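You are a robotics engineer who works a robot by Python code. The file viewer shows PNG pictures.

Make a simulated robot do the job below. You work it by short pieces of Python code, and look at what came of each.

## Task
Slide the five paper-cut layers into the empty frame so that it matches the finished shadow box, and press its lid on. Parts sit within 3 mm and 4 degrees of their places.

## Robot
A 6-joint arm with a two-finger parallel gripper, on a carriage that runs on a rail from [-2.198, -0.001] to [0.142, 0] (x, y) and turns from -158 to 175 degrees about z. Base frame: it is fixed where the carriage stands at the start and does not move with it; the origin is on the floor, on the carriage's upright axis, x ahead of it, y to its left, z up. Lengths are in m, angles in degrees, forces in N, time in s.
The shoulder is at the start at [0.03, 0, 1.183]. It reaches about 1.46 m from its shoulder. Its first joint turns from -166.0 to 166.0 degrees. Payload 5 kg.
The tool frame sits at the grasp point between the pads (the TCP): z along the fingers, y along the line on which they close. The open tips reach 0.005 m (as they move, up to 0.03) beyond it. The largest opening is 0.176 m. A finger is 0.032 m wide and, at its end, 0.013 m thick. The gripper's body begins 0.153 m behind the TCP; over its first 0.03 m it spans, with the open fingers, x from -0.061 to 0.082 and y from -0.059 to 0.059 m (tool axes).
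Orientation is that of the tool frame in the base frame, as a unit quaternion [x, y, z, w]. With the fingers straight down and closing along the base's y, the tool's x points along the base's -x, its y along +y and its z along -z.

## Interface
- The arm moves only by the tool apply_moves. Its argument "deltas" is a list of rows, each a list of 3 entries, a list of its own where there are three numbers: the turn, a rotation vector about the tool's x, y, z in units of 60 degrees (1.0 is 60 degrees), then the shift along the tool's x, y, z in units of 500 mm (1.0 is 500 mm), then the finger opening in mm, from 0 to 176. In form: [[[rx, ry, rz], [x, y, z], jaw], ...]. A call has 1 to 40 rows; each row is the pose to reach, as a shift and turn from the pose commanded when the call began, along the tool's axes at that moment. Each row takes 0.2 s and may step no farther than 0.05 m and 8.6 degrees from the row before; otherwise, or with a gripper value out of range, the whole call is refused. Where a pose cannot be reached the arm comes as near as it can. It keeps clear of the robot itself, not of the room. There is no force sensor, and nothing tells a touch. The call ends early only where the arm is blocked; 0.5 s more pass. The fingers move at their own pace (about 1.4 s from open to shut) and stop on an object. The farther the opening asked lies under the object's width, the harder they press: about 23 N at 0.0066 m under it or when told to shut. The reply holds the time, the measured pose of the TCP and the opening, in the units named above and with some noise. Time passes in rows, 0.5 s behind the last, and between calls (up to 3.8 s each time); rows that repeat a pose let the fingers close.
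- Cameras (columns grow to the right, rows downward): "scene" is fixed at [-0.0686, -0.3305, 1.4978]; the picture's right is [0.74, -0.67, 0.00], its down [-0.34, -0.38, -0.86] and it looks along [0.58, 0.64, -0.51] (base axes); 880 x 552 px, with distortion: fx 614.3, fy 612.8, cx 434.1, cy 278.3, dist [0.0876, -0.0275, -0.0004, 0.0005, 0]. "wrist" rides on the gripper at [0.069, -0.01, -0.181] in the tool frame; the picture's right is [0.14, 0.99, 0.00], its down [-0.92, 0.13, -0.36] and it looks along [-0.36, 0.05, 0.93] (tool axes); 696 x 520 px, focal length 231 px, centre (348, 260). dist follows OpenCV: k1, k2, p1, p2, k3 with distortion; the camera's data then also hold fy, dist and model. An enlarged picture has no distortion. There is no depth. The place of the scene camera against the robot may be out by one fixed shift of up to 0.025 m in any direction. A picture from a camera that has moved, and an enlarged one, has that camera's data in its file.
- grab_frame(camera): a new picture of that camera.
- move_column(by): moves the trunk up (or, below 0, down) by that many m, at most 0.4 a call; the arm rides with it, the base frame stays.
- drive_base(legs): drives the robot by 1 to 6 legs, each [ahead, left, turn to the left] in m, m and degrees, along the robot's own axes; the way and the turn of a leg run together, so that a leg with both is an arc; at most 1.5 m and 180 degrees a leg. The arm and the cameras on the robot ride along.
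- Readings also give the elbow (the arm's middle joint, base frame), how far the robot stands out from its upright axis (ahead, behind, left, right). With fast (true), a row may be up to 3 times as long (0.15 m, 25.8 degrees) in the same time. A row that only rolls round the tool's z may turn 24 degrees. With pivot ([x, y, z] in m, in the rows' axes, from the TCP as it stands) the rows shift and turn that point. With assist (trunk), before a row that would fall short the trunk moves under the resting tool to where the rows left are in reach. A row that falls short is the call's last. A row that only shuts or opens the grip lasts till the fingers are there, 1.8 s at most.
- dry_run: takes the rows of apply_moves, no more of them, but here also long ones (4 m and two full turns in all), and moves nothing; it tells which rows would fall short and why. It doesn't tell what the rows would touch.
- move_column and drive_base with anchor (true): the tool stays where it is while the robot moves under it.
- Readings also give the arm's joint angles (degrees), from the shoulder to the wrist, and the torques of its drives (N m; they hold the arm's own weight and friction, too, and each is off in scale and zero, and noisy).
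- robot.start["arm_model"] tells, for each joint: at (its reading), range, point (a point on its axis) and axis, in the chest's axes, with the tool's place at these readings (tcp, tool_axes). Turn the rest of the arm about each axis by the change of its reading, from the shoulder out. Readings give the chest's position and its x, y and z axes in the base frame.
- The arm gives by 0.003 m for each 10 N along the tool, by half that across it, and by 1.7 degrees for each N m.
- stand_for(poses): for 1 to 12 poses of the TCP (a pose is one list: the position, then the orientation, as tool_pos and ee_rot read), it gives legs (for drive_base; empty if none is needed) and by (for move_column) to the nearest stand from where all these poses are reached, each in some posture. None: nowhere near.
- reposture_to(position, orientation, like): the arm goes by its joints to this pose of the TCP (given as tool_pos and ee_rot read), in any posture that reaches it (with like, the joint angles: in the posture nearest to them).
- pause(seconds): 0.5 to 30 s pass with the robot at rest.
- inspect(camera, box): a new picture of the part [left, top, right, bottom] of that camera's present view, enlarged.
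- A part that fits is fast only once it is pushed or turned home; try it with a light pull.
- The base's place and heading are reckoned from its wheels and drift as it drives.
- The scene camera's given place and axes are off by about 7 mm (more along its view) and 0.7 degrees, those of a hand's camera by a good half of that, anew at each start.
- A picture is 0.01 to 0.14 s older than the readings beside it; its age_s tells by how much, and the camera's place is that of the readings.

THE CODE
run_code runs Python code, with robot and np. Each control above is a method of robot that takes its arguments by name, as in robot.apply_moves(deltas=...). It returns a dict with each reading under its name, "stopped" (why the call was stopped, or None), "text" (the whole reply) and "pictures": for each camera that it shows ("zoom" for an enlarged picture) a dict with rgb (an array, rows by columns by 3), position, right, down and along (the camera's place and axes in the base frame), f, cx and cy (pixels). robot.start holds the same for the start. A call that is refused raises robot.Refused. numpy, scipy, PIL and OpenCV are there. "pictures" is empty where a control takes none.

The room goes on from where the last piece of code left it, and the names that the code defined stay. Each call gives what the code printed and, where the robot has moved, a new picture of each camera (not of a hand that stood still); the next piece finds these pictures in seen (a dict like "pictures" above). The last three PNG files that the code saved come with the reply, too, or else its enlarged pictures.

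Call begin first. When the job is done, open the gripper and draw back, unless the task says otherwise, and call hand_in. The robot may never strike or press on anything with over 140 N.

Request:
begin()

```text
The code runs in /workdir/runs/start0.
t: 0.0
tool_pos: [0.5876, -0.028, 1.1314]
ee_rot: [0.0, 1.0, 0.001, 0.0]
gripper_width: 0.1762
joint angles: [2.8, 15.9, 0.0, 124.1, 0.0, 40.0, -2.8]
joint torques: [-0.32, -40.23, -0.68, -17.99, -0.09, -0.38, 0.28]
elbow: [0.248, -0.0105, 1.7953]
trunk travel left (down, up): [-0.15, 0.2]
robot x, y, heading: [0.0028, -0.001, 0.0]
stands out: [0.648, 2.428, 0.344, 0.247]
chest position: [0.0008, -0.0005, 1.1829]
chest axes: [[1.0, 0.0, 0.0], [0.0, 1.0, 0.0], [0.0, 0.0, 1.0]]
at 0 s; pictures: scene, wrist
```

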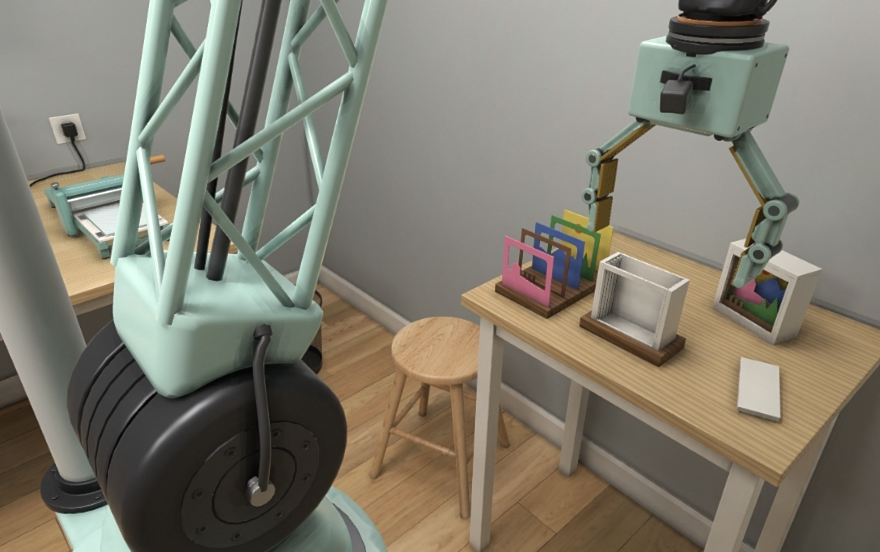

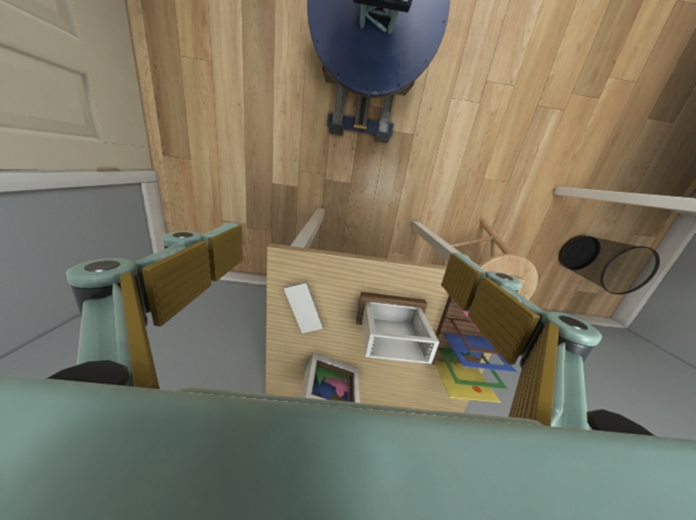

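```python
import json
print(robot.start.keys())
print(robot.start['arm_model'])
for k,v in robot.start['pictures'].items():
    print(k,{a:(b if a!='rgb' else b.shape) for a,b in v.items()})
from PIL import Image
def save(p,name):
    Image.fromarray(p['rgb']).save(name)
r=robot.inspect(camera='scene',box=[480,190,640,330]); save(r['pictures']['zoom'],'a.png'); print({a:(b if a!='rgb' else b.shape) for a,b in r['pictures']['zoom'].items()})
r=robot.inspect(camera='scene',box=[570,235,710,375]); save(r['pictures']['zoom'],'b.png')
r=robot.inspect(camera='scene',box=[700,225,840,365]); save(r['pictures']['zoom'],'c.png')
```

```text
dict_keys(['stopped', 'text', 't', 'tool_pos', 'ee_rot', 'gripper_width', 'joint angles', 'joint torques', 'elbow', 'trunk travel left (down, up)', 'robot x, y, heading', 'stands out', 'chest position', 'chest axes', 'pictures', 'arm_model'])
{'at': [2.82, 15.88, 0.0, 124.11, 0.0, 40.02, -2.83], 'range': [[-164.0, 164.0], [-84.0, 118.0], [0.0, 0.0], [2.0, 147.0], [-164.0, 164.0], [-115.0, 115.0], [-172.0, 172.0]], 'point': [[0.03, 0.0, -0.178], [0.03, 0.0, 0.0], [0.0833, -0.0026, 0.1874], [0.2507, -0.0109, 0.6125], [0.3818, -0.0174, 0.5262], [0.5873, -0.0275, 0.2812], [0.5872, -0.0275, 0.2112]], 'axis': [[0.0, 0.0, -1.0], [0.0493, 0.9988, 0.0], [0.0, 0.0, 0.0], [0.0493, 0.9988, 0.0], [0.6422, -0.0317, -0.7659], [0.0493, 0.9988, 0.0], [-0.0001, 0.0, -1.0]], 'slides': [False, False, False, False, False, False, False], 'tcp': [0.5872, -0.0275, -0.0518], 'tool_axes': [[-1.0, -0.0001, 0.0001], [-0.0001, 1.0, 0.0], [-0.0001, 0.0, -1.0]]}
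scene {'position': array([-0.0686, -0.3305,  1.4978]), 'right': array([ 0.7394, -0.6733,  0.    ]), 'down': array([-0.3427, -0.3763, -0.8608]), 'along': array([ 0.5796,  0.6364, -0.509 ]), 'f': 614.3, 'cx': 434.1, 'cy': 278.3, 'fy': 612.8, 'dist': array([ 0.0876, -0.0275, -0.0004,  0.0005,  0.    ]), 'model': 'radial', 'age_s': 0.119, 'rgb': (552, 880, 3)}
wrist {'position': array([ 0.5181, -0.0361,  1.3121]), 'right': array([-1.394e-01,  9.902e-01, -6.000e-04]), 'down': array([0.9231, 0.1302, 0.3619]), 'along': array([ 0.3584,  0.0499, -0.9323]), 'f': 230.9, 'cx': 348.0, 'cy': 260.0, 'age_s': 0.028, 'rgb': (520, 696, 3)}
{'position': array([-0.0686, -0.3305,  1.4978]), 'right': array([ 0.7394, -0.6733,  0.    ]), 'down': array([-0.3427, -0.3763, -0.8608]), 'along': array([ 0.5796,  0.6364, -0.509 ]), 'f': 2404.6, 'cx': -48.6, 'cy': 345.5, 'age_s': 0.119, 'rgb': (548, 880, 3)}
at 0 s; pictures: a.png, b.png, c.png
```

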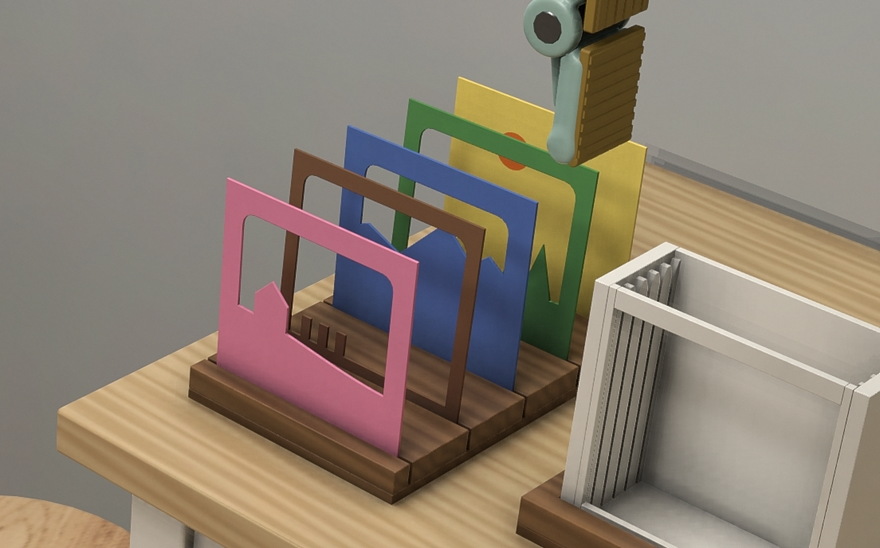

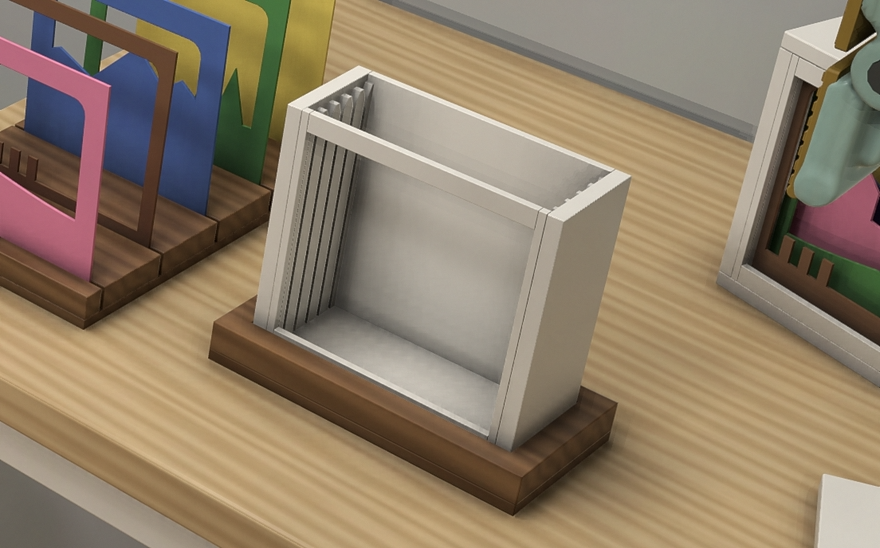

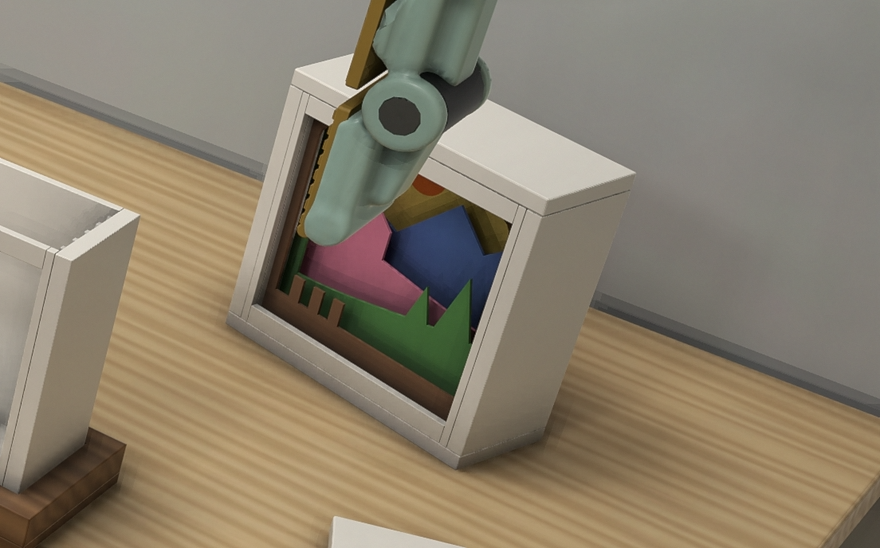

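```python
import cv2, pickle
from scipy.spatial.transform import Rotation as Rot
from scipy.optimize import least_squares
np.set_printoptions(precision=4,suppress=True,linewidth=150)
PICS={}
def ray(p,u,v):
    fy=p.get('fy',p['f'])
    if 'dist' in p and p['dist'] is not None and np.any(p['dist']):
        K=np.array([[p['f'],0,p['cx']],[0,fy,p['cy']],[0,0,1]])
        x,y=cv2.undistortPoints(np.array([[[u,v]]],float),K,np.array(p['dist']))[0,0]
    else:
        x,y=(u-p['cx'])/p['f'],(v-p['cy'])/fy
    d=x*np.array(p['right'])+y*np.array(p['down'])+np.array(p['along'])
    return np.array(p['position']),d/np.linalg.norm(d)
def proj(p,X):
    X=np.atleast_2d(X)-p['position']
    x=X@p['right'];y=X@p['down'];z=X@p['along']
    x=x/z;y=y/z
    if 'dist' in p and p['dist'] is not None and np.any(p['dist']):
        k1,k2,p1,p2,k3=p['dist'];r2=x*x+y*y;s=1+k1*r2+k2*r2**2+k3*r2**3
        x,y=x*s+2*p1*x*y+p2*(r2+2*x*x),y*s+p1*(r2+2*y*y)+2*p2*x*y
    return np.c_[p['cx']+p['f']*x,p['cy']+p.get('fy',p['f'])*y]
def tri(obs):
    A=np.zeros((3,3));b=np.zeros(3);rs=[]
    for p,u,v in obs:
        o,d=ray(p,u,v);M=np.eye(3)-np.outer(d,d);A+=M;b+=M@o;rs.append((o,M))
    X=np.linalg.solve(A,b)
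    return X,[round(np.linalg.norm(M@(X-o))*1000,1) for o,M in rs]
def onz(p,u,v,z):
    o,d=ray(p,u,v);return o+d*(z-o[2])/d[2]
def zoom(cam,box,name):
    r=robot.inspect(camera=cam,box=[int(round(b)) for b in box]);p=r['pictures']['zoom'];p['tool_pos']=np.array(r['tool_pos']) if 'tool_pos' in r else None;p['ee_rot']=r.get('ee_rot');PICS[name]=p;save(p,name+'.png');return p
r=robot.inspect(camera='wrist',box=[340,280,530,420]);print(r.keys());print(r['text'])
p=zoom('wrist',[340,280,530,420],'w0');print({a:(b if a!='rgb' else b.shape) for a,b in p.items()})
p=zoom('wrist',[255,270,415,410],'w1')
```

```text
dict_keys(['stopped', 'text', '3.66 times; it has an f, cx and cy of its own', 'pictures'])
3.66 times; it has an f, cx and cy of its own
{'position': array([ 0.5181, -0.0361,  1.3121]), 'right': array([-0.1394,  0.9902, -0.0006]), 'down': array([0.9231, 0.1302, 0.3619]), 'along': array([ 0.3584,  0.0499, -0.9323]), 'f': 845.7, 'cx': 29.3, 'cy': -69.7, 'age_s': 0.028, 'rgb': (520, 696, 3), 'tool_pos': None, 'ee_rot': None}
at 0 s; pictures: w0.png, w1.png
```

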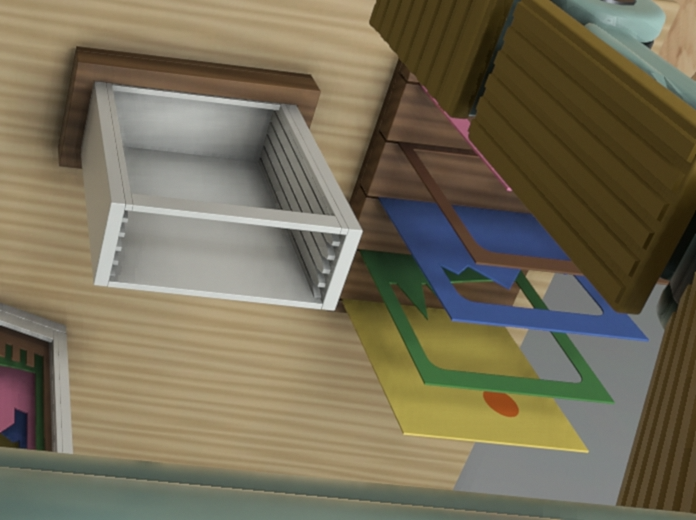

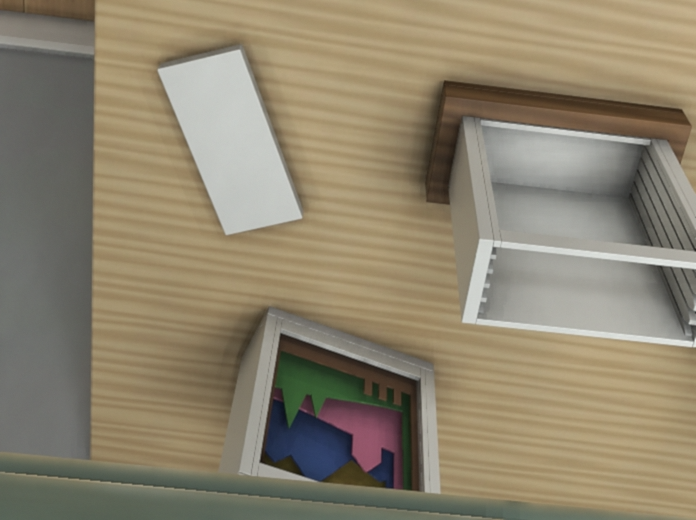

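```python
pa=zoom('scene',[480,190,640,330],'sa');pb=zoom('scene',[570,235,710,375],'sb');pc=zoom('scene',[700,225,840,365],'sc')
w0=PICS['w0'];w1=PICS['w1']
print('frame top front-left(+y)',tri([(pb,288,104),(w0,362,230)]))
print('frame top back-left',tri([(pb,361,66),(w0,335,310)]))
print('frame top front-right',tri([(pb,564,220),(w0,111,203)]))
print('frame top back-right',tri([(pb,631,177),(w0,94,285)]))
print('base top front-left',tri([(pb,214,320),(w0,320,91)]))
print('base bot front-right',tri([(pb,514,515),(w0,76,47)]))
print('yellow TL',tri([(pa,459,77),(w0,588,451)]))
print('yellow TR',tri([(pa,647,147),(w0,404,433)]))
print('green TL',tri([(pa,410,98),(w0,614,402)]))
print('green TR',tri([(pa,599,171),(w0,425,383)]))
print('blue TL',tri([(pa,348,125),(w0,648,340)]))
print('blue TR',tri([(pa,538,202),(w0,452,320)]))
print('brown TR',tri([(pa,486,229),(w0,476,263)]))
```

```text
frame top front-left(+y) (array([0.7851, 0.1725, 0.971 ]), [np.float64(2.6), np.float64(2.6)])
frame top back-left (array([0.8346, 0.1693, 0.9745]), [np.float64(1.0), np.float64(1.0)])
frame top front-right (array([0.7886, 0.0423, 0.9692]), [np.float64(0.6), np.float64(0.6)])
frame top back-right (array([0.8431, 0.0424, 0.968 ]), [np.float64(1.3), np.float64(1.3)])
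base top front-left (array([0.7779, 0.1893, 0.8488]), [np.float64(2.8), np.float64(2.8)])
base bot front-right (array([0.7833, 0.0318, 0.8228]), [np.float64(0.1), np.float64(0.1)])
yellow TL (array([0.934 , 0.3596, 0.9605]), [np.float64(5.1), np.float64(5.1)])
yellow TR (array([0.9203, 0.2358, 0.9706]), [np.float64(2.3), np.float64(2.3)])
green TL (array([0.8972, 0.363 , 0.9579]), [np.float64(5.5), np.float64(5.5)])
green TR (array([0.8855, 0.2392, 0.9673]), [np.float64(2.8), np.float64(2.8)])
blue TL (array([0.8535, 0.3686, 0.9537]), [np.float64(5.8), np.float64(5.8)])
blue TR (array([0.8454, 0.245 , 0.9612]), [np.float64(3.5), np.float64(3.5)])
brown TR (array([0.8085, 0.2479, 0.958 ]), [np.float64(3.7), np.float64(3.7)])
at 0 s; pictures: sa.png, sb.png, sc.png
```

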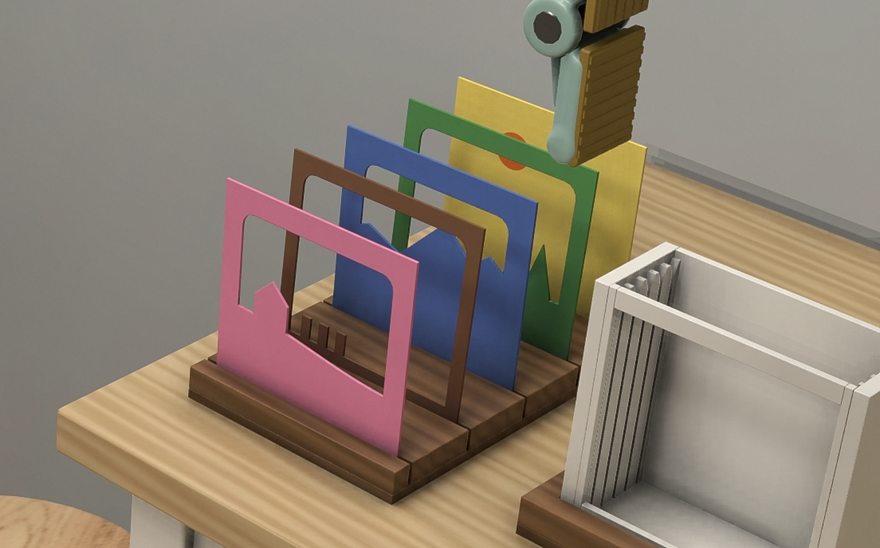

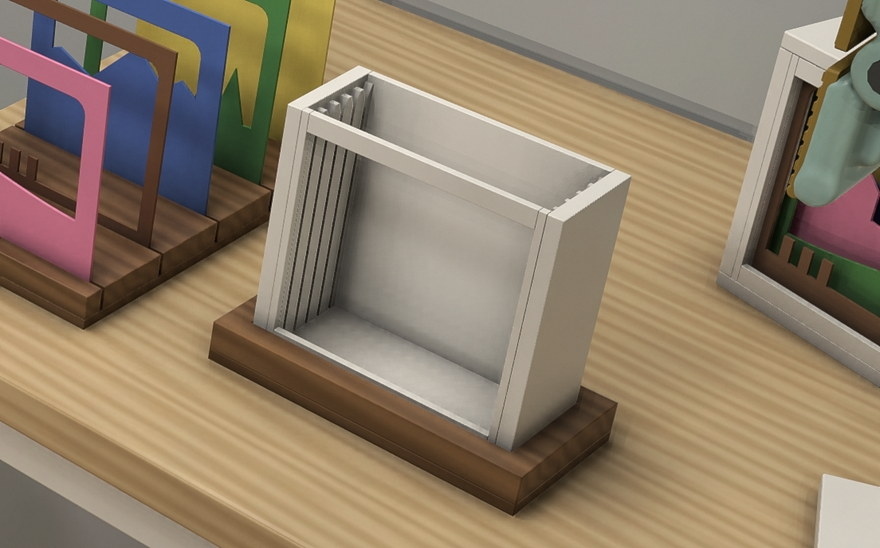

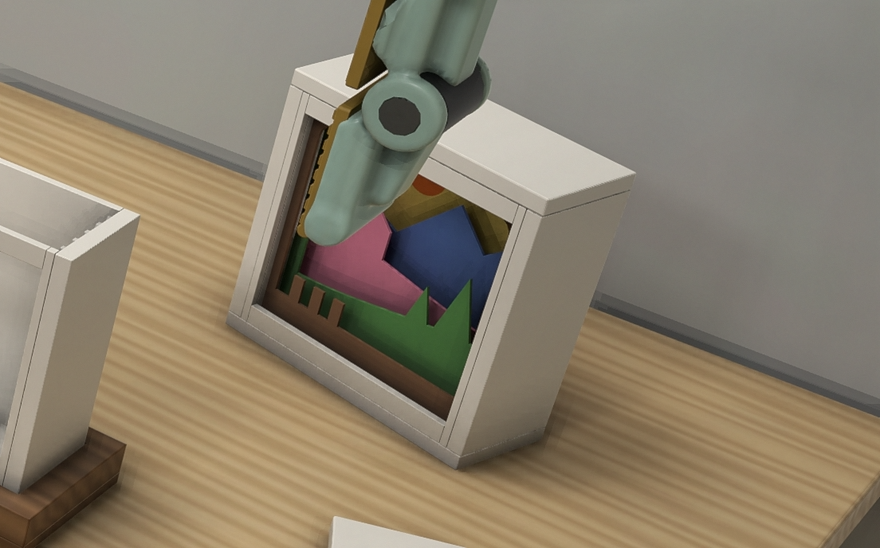

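```python
R0=Rot.from_quat([0,1,0,0])
def Ryaw(yaw,pitch=0,roll=0):
    # pitch: about tool y ; roll: about tool x
    return Rot.from_euler('z',yaw,degrees=True)*R0*Rot.from_euler('y',pitch,degrees=True)*Rot.from_euler('x',roll,degrees=True)
S={'p':np.array([0.5875,-0.0278,1.1312]),'R':R0,'jaw':176.0,'last':None}
def report(r):
    S['last']=r
    mp=np.array(r['tool_pos']);mR=Rot.from_quat(r['ee_rot'])
    print('pos',mp,'err mm',np.round((mp-S['p'])*1000,1),'rot err',np.round(np.degrees((mR*S['R'].inv()).as_rotvec()),2),'w',r['gripper_width'],'stop',r['stopped'],'q',r['joint angles'])
def rows_to(p,R,jaw,step,rstep,p0=None,Rs=None):
    p0=S['p'] if p0 is None else p0; Rs=S['R'] if Rs is None else Rs
    rv=(Rs.inv()*R).as_rotvec()
    n=max(1,int(np.ceil(np.linalg.norm(p-p0)/step-1e-9)),int(np.ceil(np.degrees(np.linalg.norm(rv))/rstep-1e-9)))
    return [(p0+(p-p0)*i/n,Rs*Rot.from_rotvec(rv*i/n),jaw) for i in range(1,n+1)]
def mkdeltas(way):
    return [[(np.degrees((S['R'].inv()*R).as_rotvec())/60).tolist(),(S['R'].inv().apply(p-S['p'])/0.5).tolist(),float(j)] for p,R,j in way]
def run(way,quiet=False):
    r=None
    while way:
        w,way=way[:40],way[40:]
        r=robot.apply_moves(deltas=mkdeltas(w))
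        S['p'],S['R'],S['jaw']=w[-1]
        S['last']=r
        if r['stopped']:
            print('STOPPED',r['text']);break
    if not quiet or r['stopped']: report(r)
    return r
def goto(p=None,R=None,jaw=None,step=0.03,rstep=7,hold=0,quiet=False):
    p=S['p'] if p is None else np.array(p,float);R=S['R'] if R is None else R;jaw=S['jaw'] if jaw is None else jaw
    way=rows_to(p,R,jaw,step,rstep)
    way+= [way[-1]]*hold
    return run(way,quiet)
def dry(p,R):
    print(robot.dry_run(deltas=mkdeltas([(np.array(p,float),R,S['jaw'])]))['text'])
for p,R in [([0.81,0.1,1.1],Ryaw(90)),([0.81,0.1,1.1],Ryaw(-90)),([0.92,0.3,1.0],Ryaw(90)),([0.80,-0.08,1.05],Ryaw(0,-25))]:
    dry(p,R)
r=goto([0.66,-0.03,1.10],Ryaw(0),hold=1)
print(r['text'])
```

```text
every row is in reach
every row is in reach
every row is in reach
every row is in reach
pos [ 0.6599 -0.0292  1.0994] err mm [-0.1  0.8 -0.6] rot err [ 0.11  0.23 -0.11] w 0.1762 stop None q [2.7, 23.0, 0.0, 116.9, 0.0, 40.4, -2.7]
t: 1.2
tool_pos: [0.6599, -0.0292, 1.0994]
ee_rot: [0.001, 1.0, 0.001, -0.002]
gripper_width: 0.1762
joint angles: [2.7, 23.0, 0.0, 116.9, 0.0, 40.4, -2.7]
joint torques: [0.09, -47.92, -0.61, -18.39, -0.14, -0.11, 0.32]
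elbow: [0.3259, -0.0146, 1.7657]
joints allow a turn about the tool's z of: [170.0, -170.0]
trunk travel left (down, up): [-0.15, 0.2]
robot x, y, heading: [0.0027, -0.001, 0.0]
stands out: [0.722, 2.428, 0.344, 0.247]
chest position: [0.0007, -0.0005, 1.1829]
chest axes: [[1.0, 0.0, 0.0], [0.0, 1.0, 0.0], [0.0, 0.0, 1.0]]
at 1 s; pictures: scene, wrist
```

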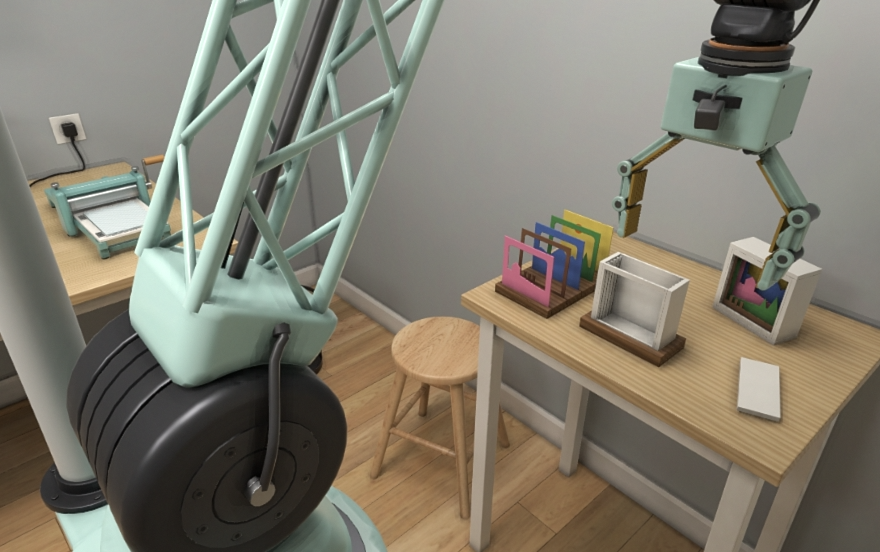

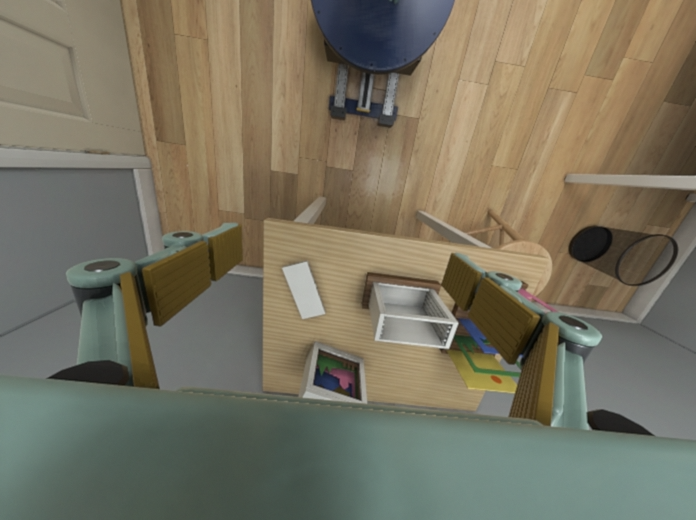

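```python
r=goto([0.72,-0.10,1.0],Ryaw(0,-45),hold=1)
def zoomat(X,half,name,cam='wrist'):
    r=robot.grab_frame(camera=cam);p=r['pictures'][cam]
    u,v=proj(p,X)[0];H,W=p['rgb'].shape[:2]
    hw=half;hh=half*H/W
    u=min(max(u,hw),W-hw);v=min(max(v,hh),H-hh)
    q=zoom(cam,[u-hw,v-hh,u+hw,v+hh],name);q['cmd']=(S['p'].copy(),S['R']);q['meas']=(np.array(S['last']['tool_pos']),Rot.from_quat(S['last']['ee_rot']))
    return q
zoomat([0.96,-0.07,0.88],70,'fin')
zoomat([0.8,-0.12,0.82],70,'lid0')
```

```text
pos [ 0.6909 -0.0658  1.0502] err mm [-29.1  34.2  50.2] rot err [ 0.11 22.63  0.04] w 0.1757 stop None q [7.1, 23.0, 0.0, 131.7, 44.7, 4.0, -51.2]
at 3 s; pictures: scene, wrist, fin.png, lid0.png
```

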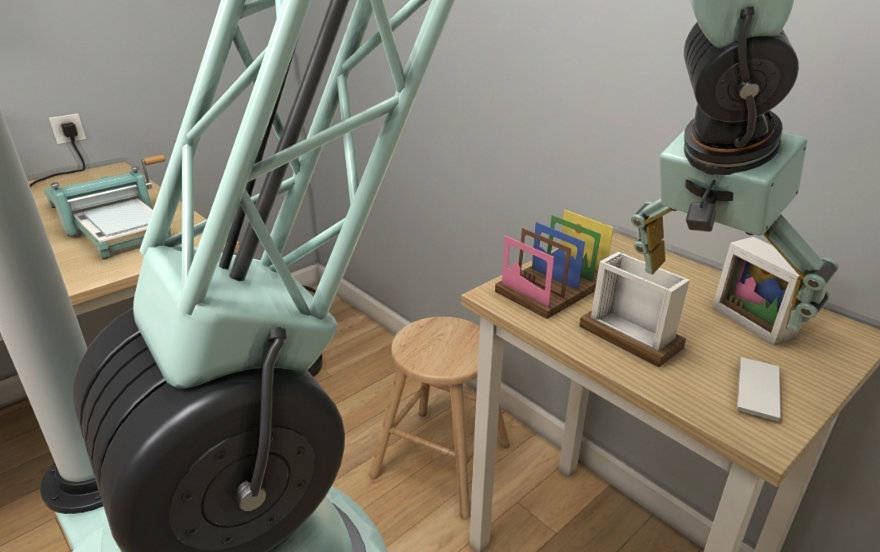

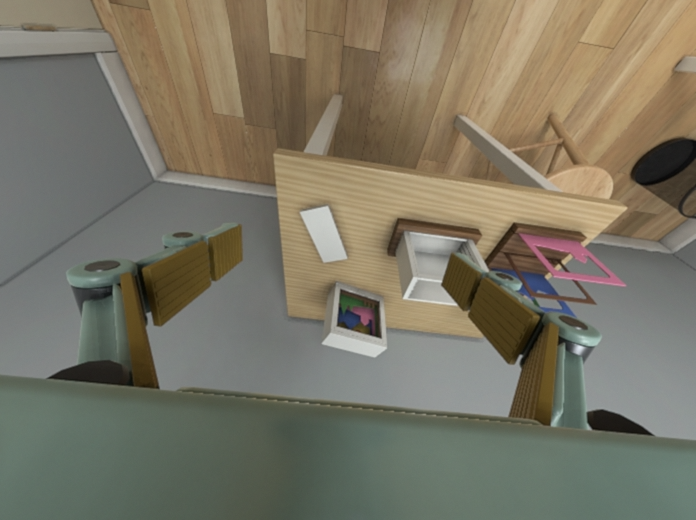

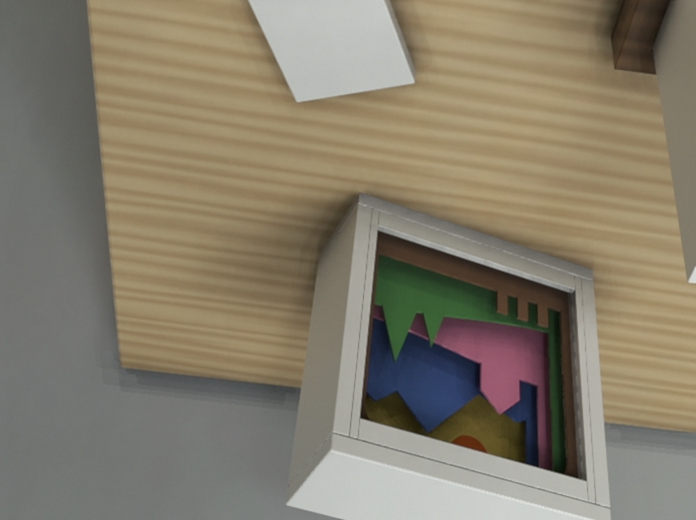

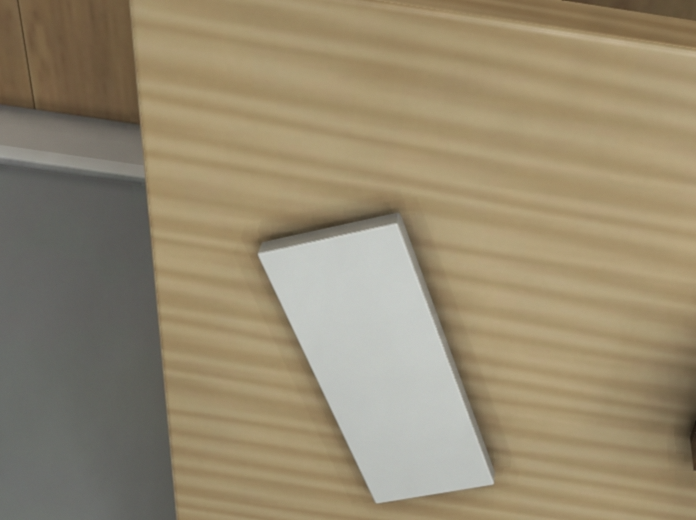

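```python
print(S['last']['text']); print([k for k in S['last'].keys()])
def meas(n=4):
    ps=[];qs=[]
    for i in range(n):
        r=robot.pause(seconds=0.5);ps.append(r['tool_pos']);qs.append(r['ee_rot'])
    S['last']=r
    return np.mean(ps,0),Rot.from_quat(qs).mean(),np.std(ps,0)
mp,mR,sd=meas();print(mp,mR.as_quat(),sd)
```

```text
t: 2.9
tool_pos: [0.6909, -0.0658, 1.0502]
ee_rot: [0.0, 0.981, 0.001, 0.194]
gripper_width: 0.1757
joint angles: [7.1, 23.0, 0.0, 131.7, 44.7, 4.0, -51.2]
joint torques: [-0.69, -45.41, -0.75, -14.83, 0.02, -1.19, 0.32]
elbow: [0.3203, -0.0366, 1.7624]
out of reach, approached as far as the arm can: row 4 (row 4: the arm can't take that pose from this posture; short by 0.008 m and 3.0 degrees)
joints allow a turn about the tool's z of: [240.0, -130.0]
trunk travel left (down, up): [-0.15, 0.2]
robot x, y, heading: [0.0028, -0.001, 0.0]
stands out: [0.707, 2.428, 0.344, 0.247]
chest position: [0.0009, -0.0005, 1.1829]
chest axes: [[1.0, 0.0, -0.0001], [0.0, 1.0, 0.0], [0.0001, 0.0, 1.0]]
['stopped', 'text', 't', 'tool_pos', 'ee_rot', 'gripper_width', 'joint angles', 'joint torques', 'elbow', 'out of reach, approached as far as the arm can', "joints allow a turn about the tool's z of", 'trunk travel left (down, up)', 'robot x, y, heading', 'stands out', 'chest position', 'chest axes', 'pictures']
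[ 0.6907 -0.0655  1.0504] [0.    0.981 0.001 0.194] [0. 0. 0.]
at 5 s; pictures: scene, wrist
```

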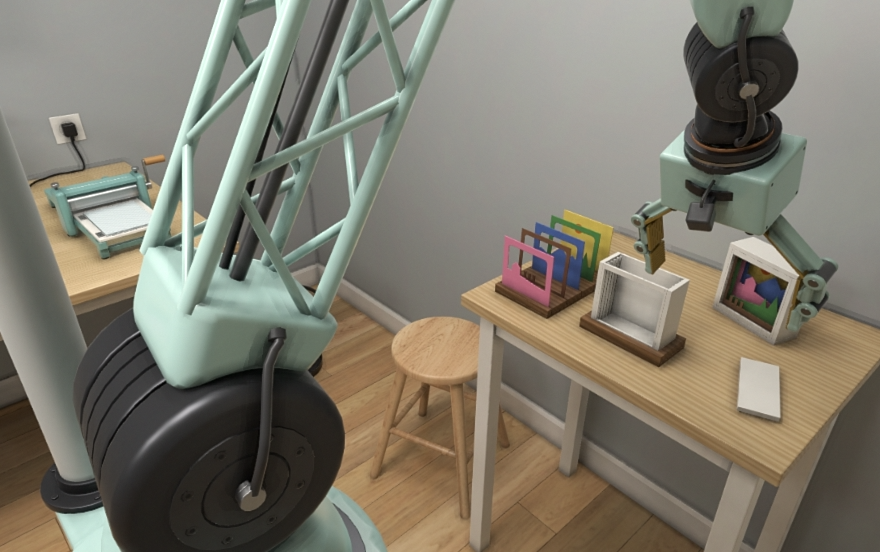

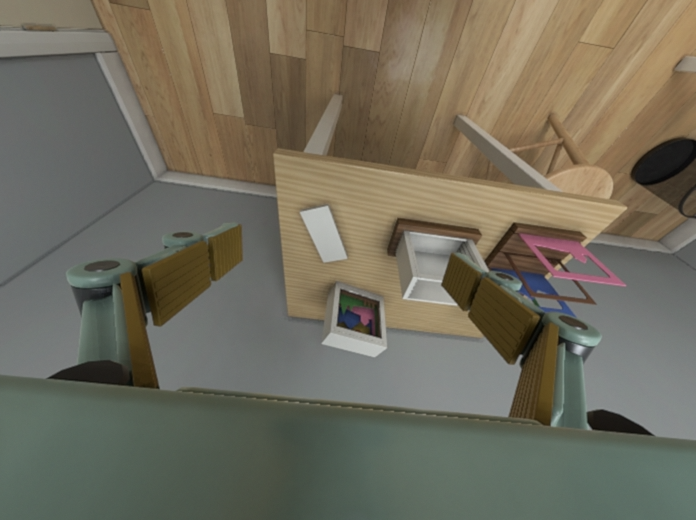

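```python
def resync():
    r=S['last'];S['p']=np.array(r['tool_pos']);S['R']=Rot.from_quat(r['ee_rot'])
def run(way,quiet=False):
    r=None;bad=False
    while way:
        w,way=way[:40],way[40:]
        r=robot.apply_moves(deltas=mkdeltas(w))
        S['p'],S['R'],S['jaw']=w[-1]
        S['last']=r
        if r['stopped'] or 'out of reach' in r['text'] or 'blocked' in r['text']:
            print('STOPPED',r['text']);bad=True;break
    if not quiet or bad: report(r)
    if bad:
        resync();raise RuntimeError('move ended short')
    return r
resync()
r=goto([0.70,-0.03,1.10],Ryaw(0),hold=1)
r=goto([0.75,0.1,1.08],Ryaw(0),hold=1)
r=goto([0.80,0.1,1.08],Ryaw(0),hold=1)
zoomat([0.81,0.106,0.95],70,'f0')
```

```text
pos [ 0.7    -0.0307  1.0983] err mm [ 0.  -0.7 -1.7] rot err [-0.34 -0.23  0.11] w 0.1761 stop None q [2.4, 25.4, 0.0, 112.4, -0.4, 41.9, -2.2]
pos [0.7502 0.1016 1.0777] err mm [ 0.2  1.6 -2.3] rot err [-0.34 -0.34  0.  ] w 0.1761 stop None q [-8.2, 30.4, 0.0, 105.9, -0.6, 43.4, 8.6]
pos [0.7991 0.1002 1.079 ] err mm [-0.9  0.2 -1. ] rot err [-0.23 -0.23 -0.11] w 0.1761 stop None q [-7.5, 33.9, 0.0, 98.8, -0.3, 47.2, 7.8]
at 9 s; pictures: scene, wrist, f0.png
```

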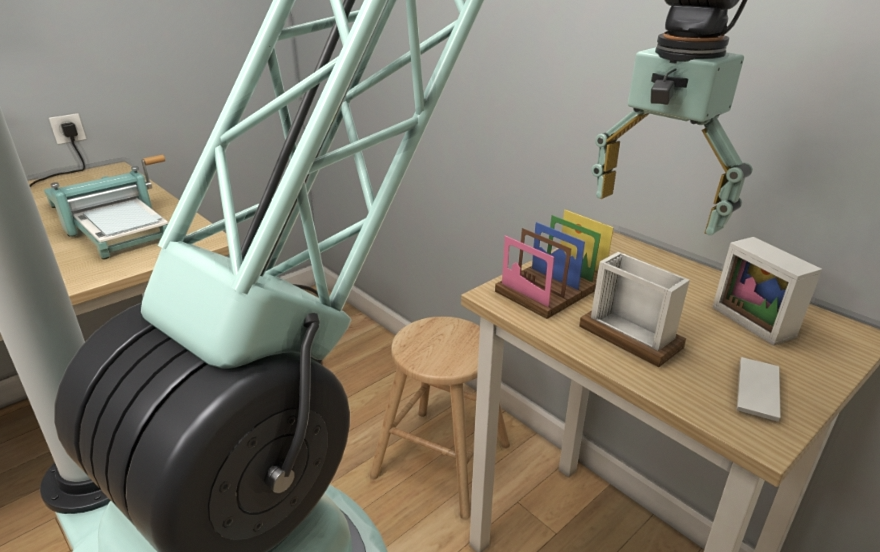

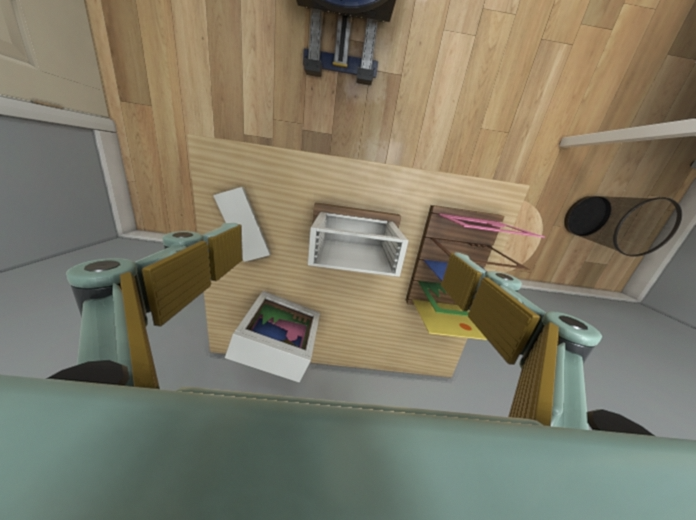

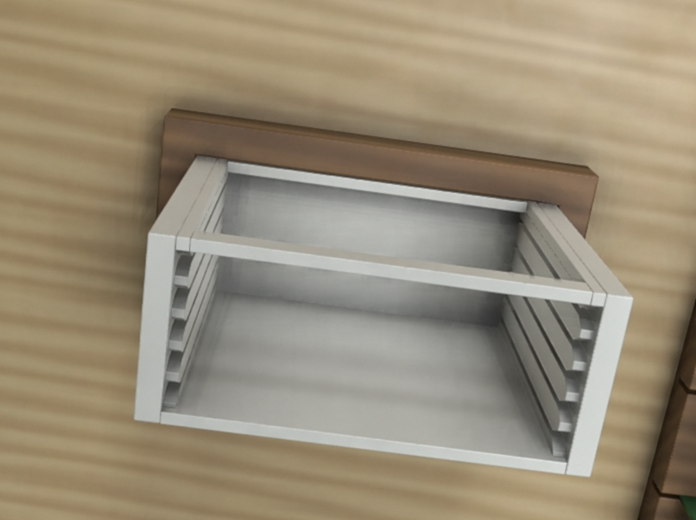

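```python
FC=np.array([0.812,0.106,0.965])
def view(p,yaw,X,half,name,pitch=0):
    goto(p,Ryaw(yaw,pitch),hold=2)
    return zoomat(X,half,name)
view([0.88,0.106,1.04],0,FC,85,'f1')
view([0.85,0.15,1.04],45,FC,90,'f2')
view([0.812,0.15,1.04],90,FC,100,'f3')
```

```text
pos [0.8787 0.1062 1.0384] err mm [-1.3  0.2 -1.6] rot err [-0.23 -0.23 -0.11] w 0.1761 stop None q [-7.2, 41.6, 0.0, 88.3, -0.3, 49.9, 7.4]
pos [0.8503 0.1495 1.039 ] err mm [ 0.3 -0.5 -1. ] rot err [-0.23 -0.34 -0.08] w 0.1761 stop None q [-10.5, 39.9, 0.0, 92.0, -0.5, 47.7, -34.1]
pos [0.8105 0.1501 1.0386] err mm [-1.5  0.1 -1.4] rot err [-0.16 -0.49  0.16] w 0.1753 stop None q [-11.0, 37.2, 0.0, 97.8, -0.4, 44.5, -79.0]
at 15 s; pictures: scene, wrist, f1.png, f2.png, f3.png
```

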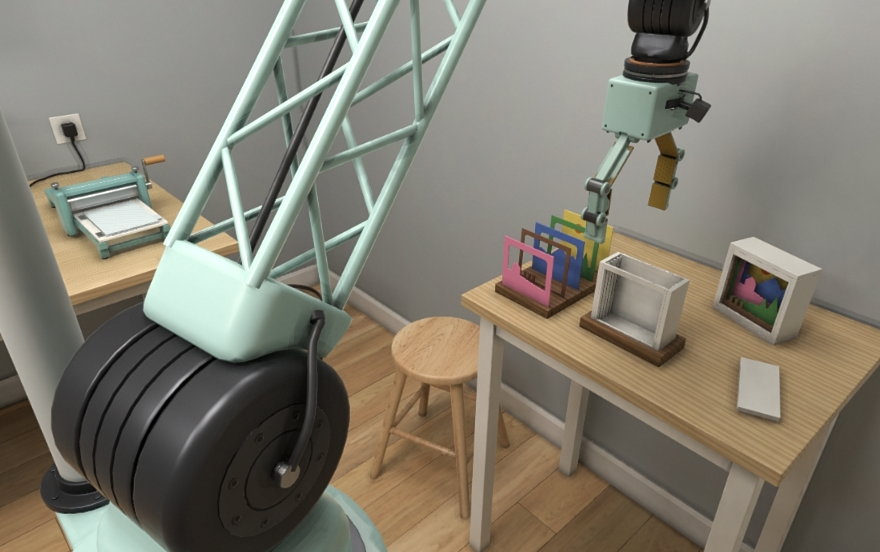

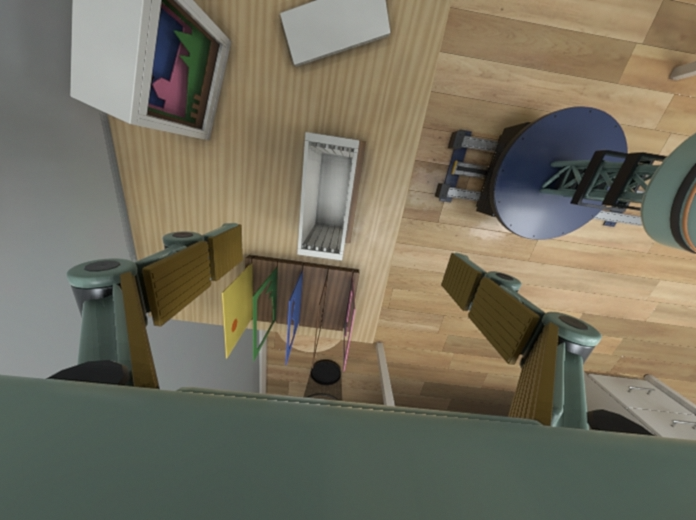

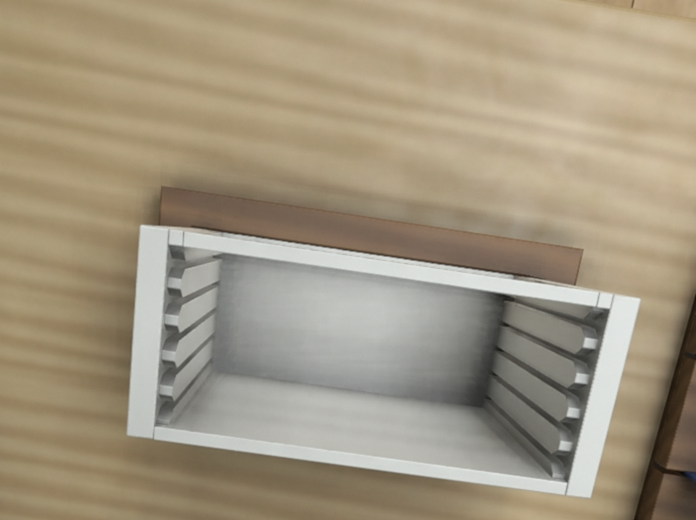

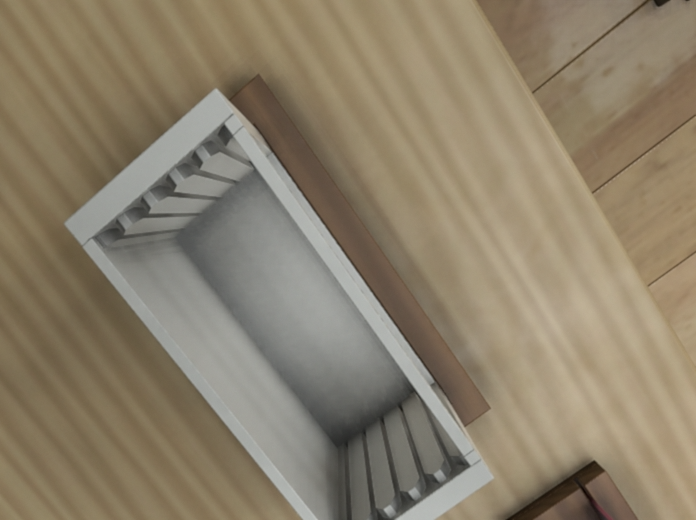

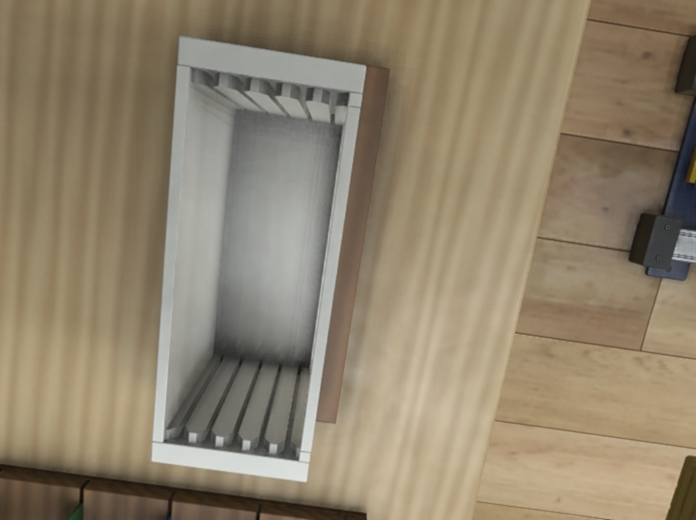

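```python
S['R']=Rot.from_rotvec(np.radians([-0.24,-0.31,-0.02]))*S['R'];S['p']=S['p']+np.array([-0.0005,0.0002,-0.0014])
view([0.812,0.10,1.04],90,FC,95,'f4')
view([0.86,0.07,1.05],-45,FC,100,'f5')
view([0.812,0.09,1.04],-90,FC,100,'f6')
```

```text
pos [0.8114 0.0989 1.0402] err mm [-0.6 -1.1  0.2] rot err [ 0.16 -0.16  0.  ] w 0.1761 stop None q [-7.2, 36.8, 0.0, 98.6, 0.1, 44.5, -83.0]
pos [0.861  0.0704 1.0503] err mm [1.  0.4 0.3] rot err [ 0.04  0.11 -0.03] w 0.1761 stop None q [-4.8, 39.4, 0.0, 91.3, 0.0, 49.3, 49.8]
pos [0.8122 0.0905 1.0408] err mm [0.2 0.5 0.8] rot err [ 0.24 -0.24 -0.  ] w 0.1761 stop None q [-6.5, 36.7, 0.0, 98.8, 0.3, 44.3, 96.3]
at 22 s; pictures: scene, wrist, f4.png, f5.png, f6.png
```

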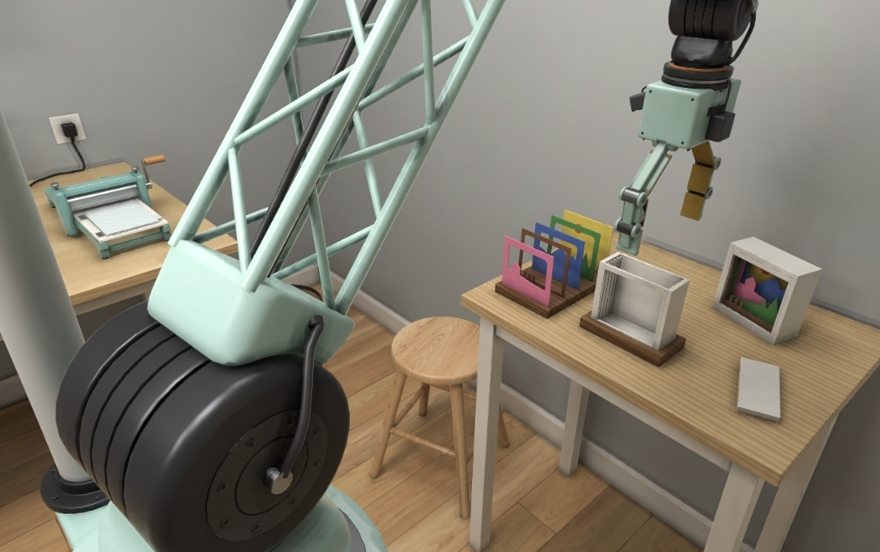

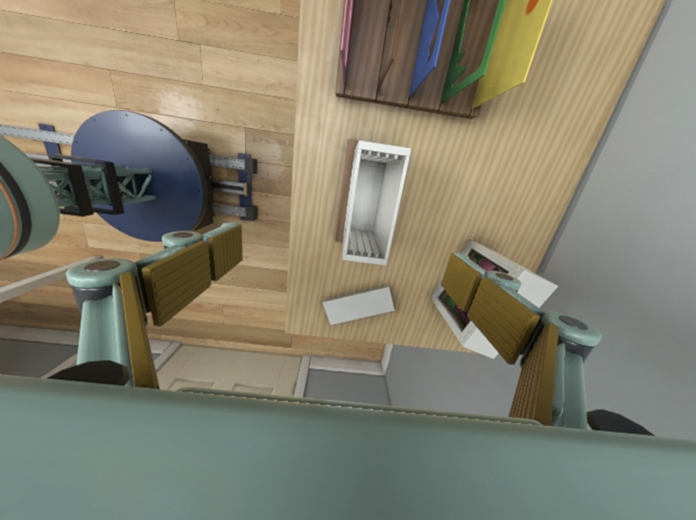

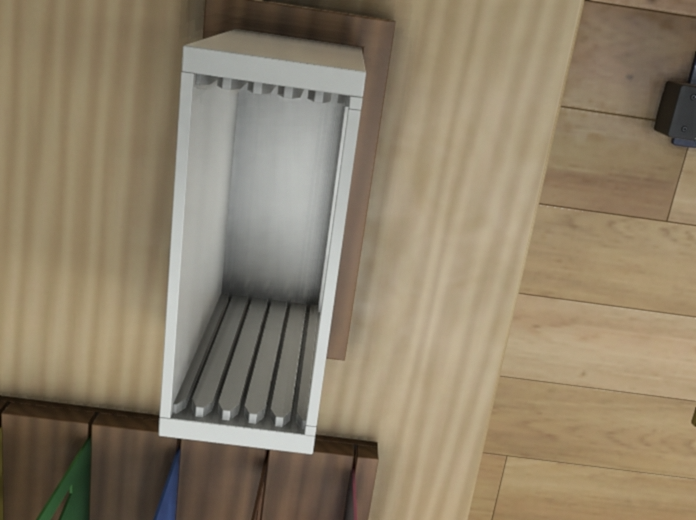

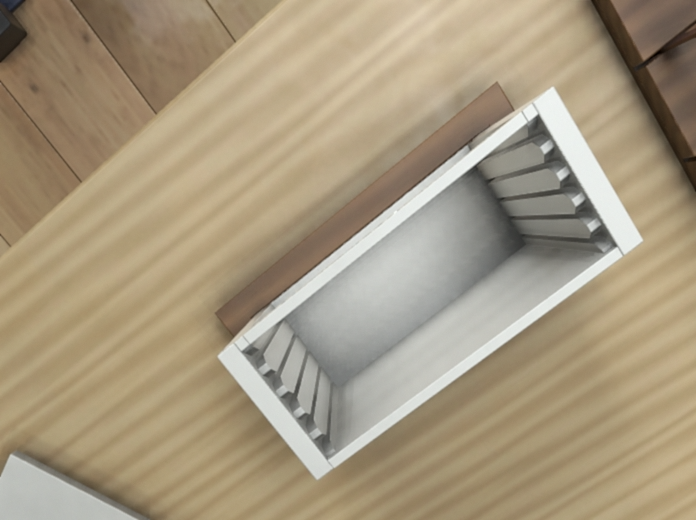

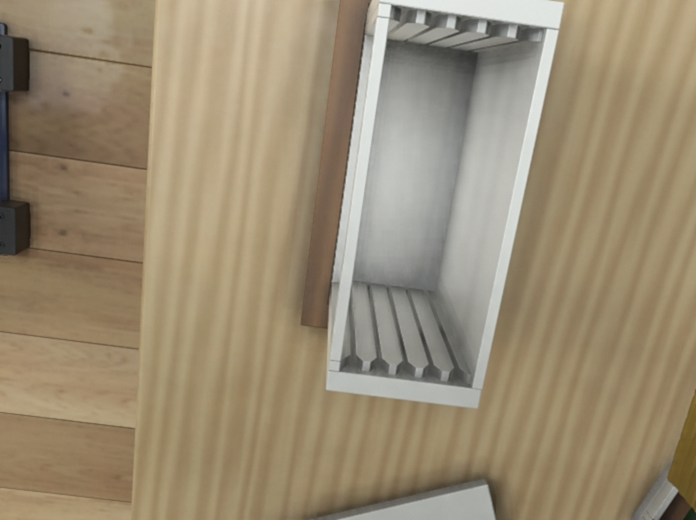

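```python
goto([0.812,0.1,1.06],Ryaw(0),hold=0)
view([0.83,0.106,1.05],0,FC,95,'f7',pitch=25)
goto([0.82,0.106,1.06],Ryaw(0),hold=0)
goto([0.82,0.106,1.06],Ryaw(90),hold=0)
view([0.812,0.11,1.04],90,FC,95,'f8',pitch=25)
view([0.812,0.09,1.04],90,FC,95,'f9',pitch=-20)
```

```text
pos [0.8112 0.0993 1.0613] err mm [-0.8 -0.7  1.3] rot err [ 0.11 -0.23  0.34] w 0.1761 stop None q [-7.2, 35.6, 0.0, 98.0, 0.2, 46.1, 6.7]
pos [0.8299 0.1057 1.051 ] err mm [-0.1 -0.3  1. ] rot err [-0.09 -0.18  0.14] w 0.1761 stop None q [-6.5, 49.8, 0.0, 72.7, 2.6, 82.2, 5.6]
pos [0.8196 0.1056 1.0606] err mm [-0.4 -0.4  0.6] rot err [ 0.   -0.23 -0.  ] w 0.1761 stop None q [-7.6, 36.2, 0.0, 96.6, 0.1, 46.8, 7.5]
pos [0.8195 0.1056 1.0609] err mm [-0.5 -0.4  0.9] rot err [ 0.16 -0.16  0.16] w 0.1761 stop None q [-7.5, 36.3, 0.0, 96.6, 0.2, 47.0, -82.8]
pos [0.812  0.1084 1.0419] err mm [ 0.  -1.6  1.9] rot err [ 0.35 -0.19 -0.12] w 0.1761 stop None q [-17.6, 40.7, 0.0, 94.6, -28.7, 56.0, -53.7]
pos [0.8121 0.089  1.0402] err mm [ 0.1 -1.   0.2] rot err [ 0.03 -0.04  0.24] w 0.1761 stop None q [1.7, 37.6, 0.0, 100.0, 27.9, 46.6, -112.1]
at 35 s; pictures: scene, wrist, f7.png, f8.png, f9.png
```

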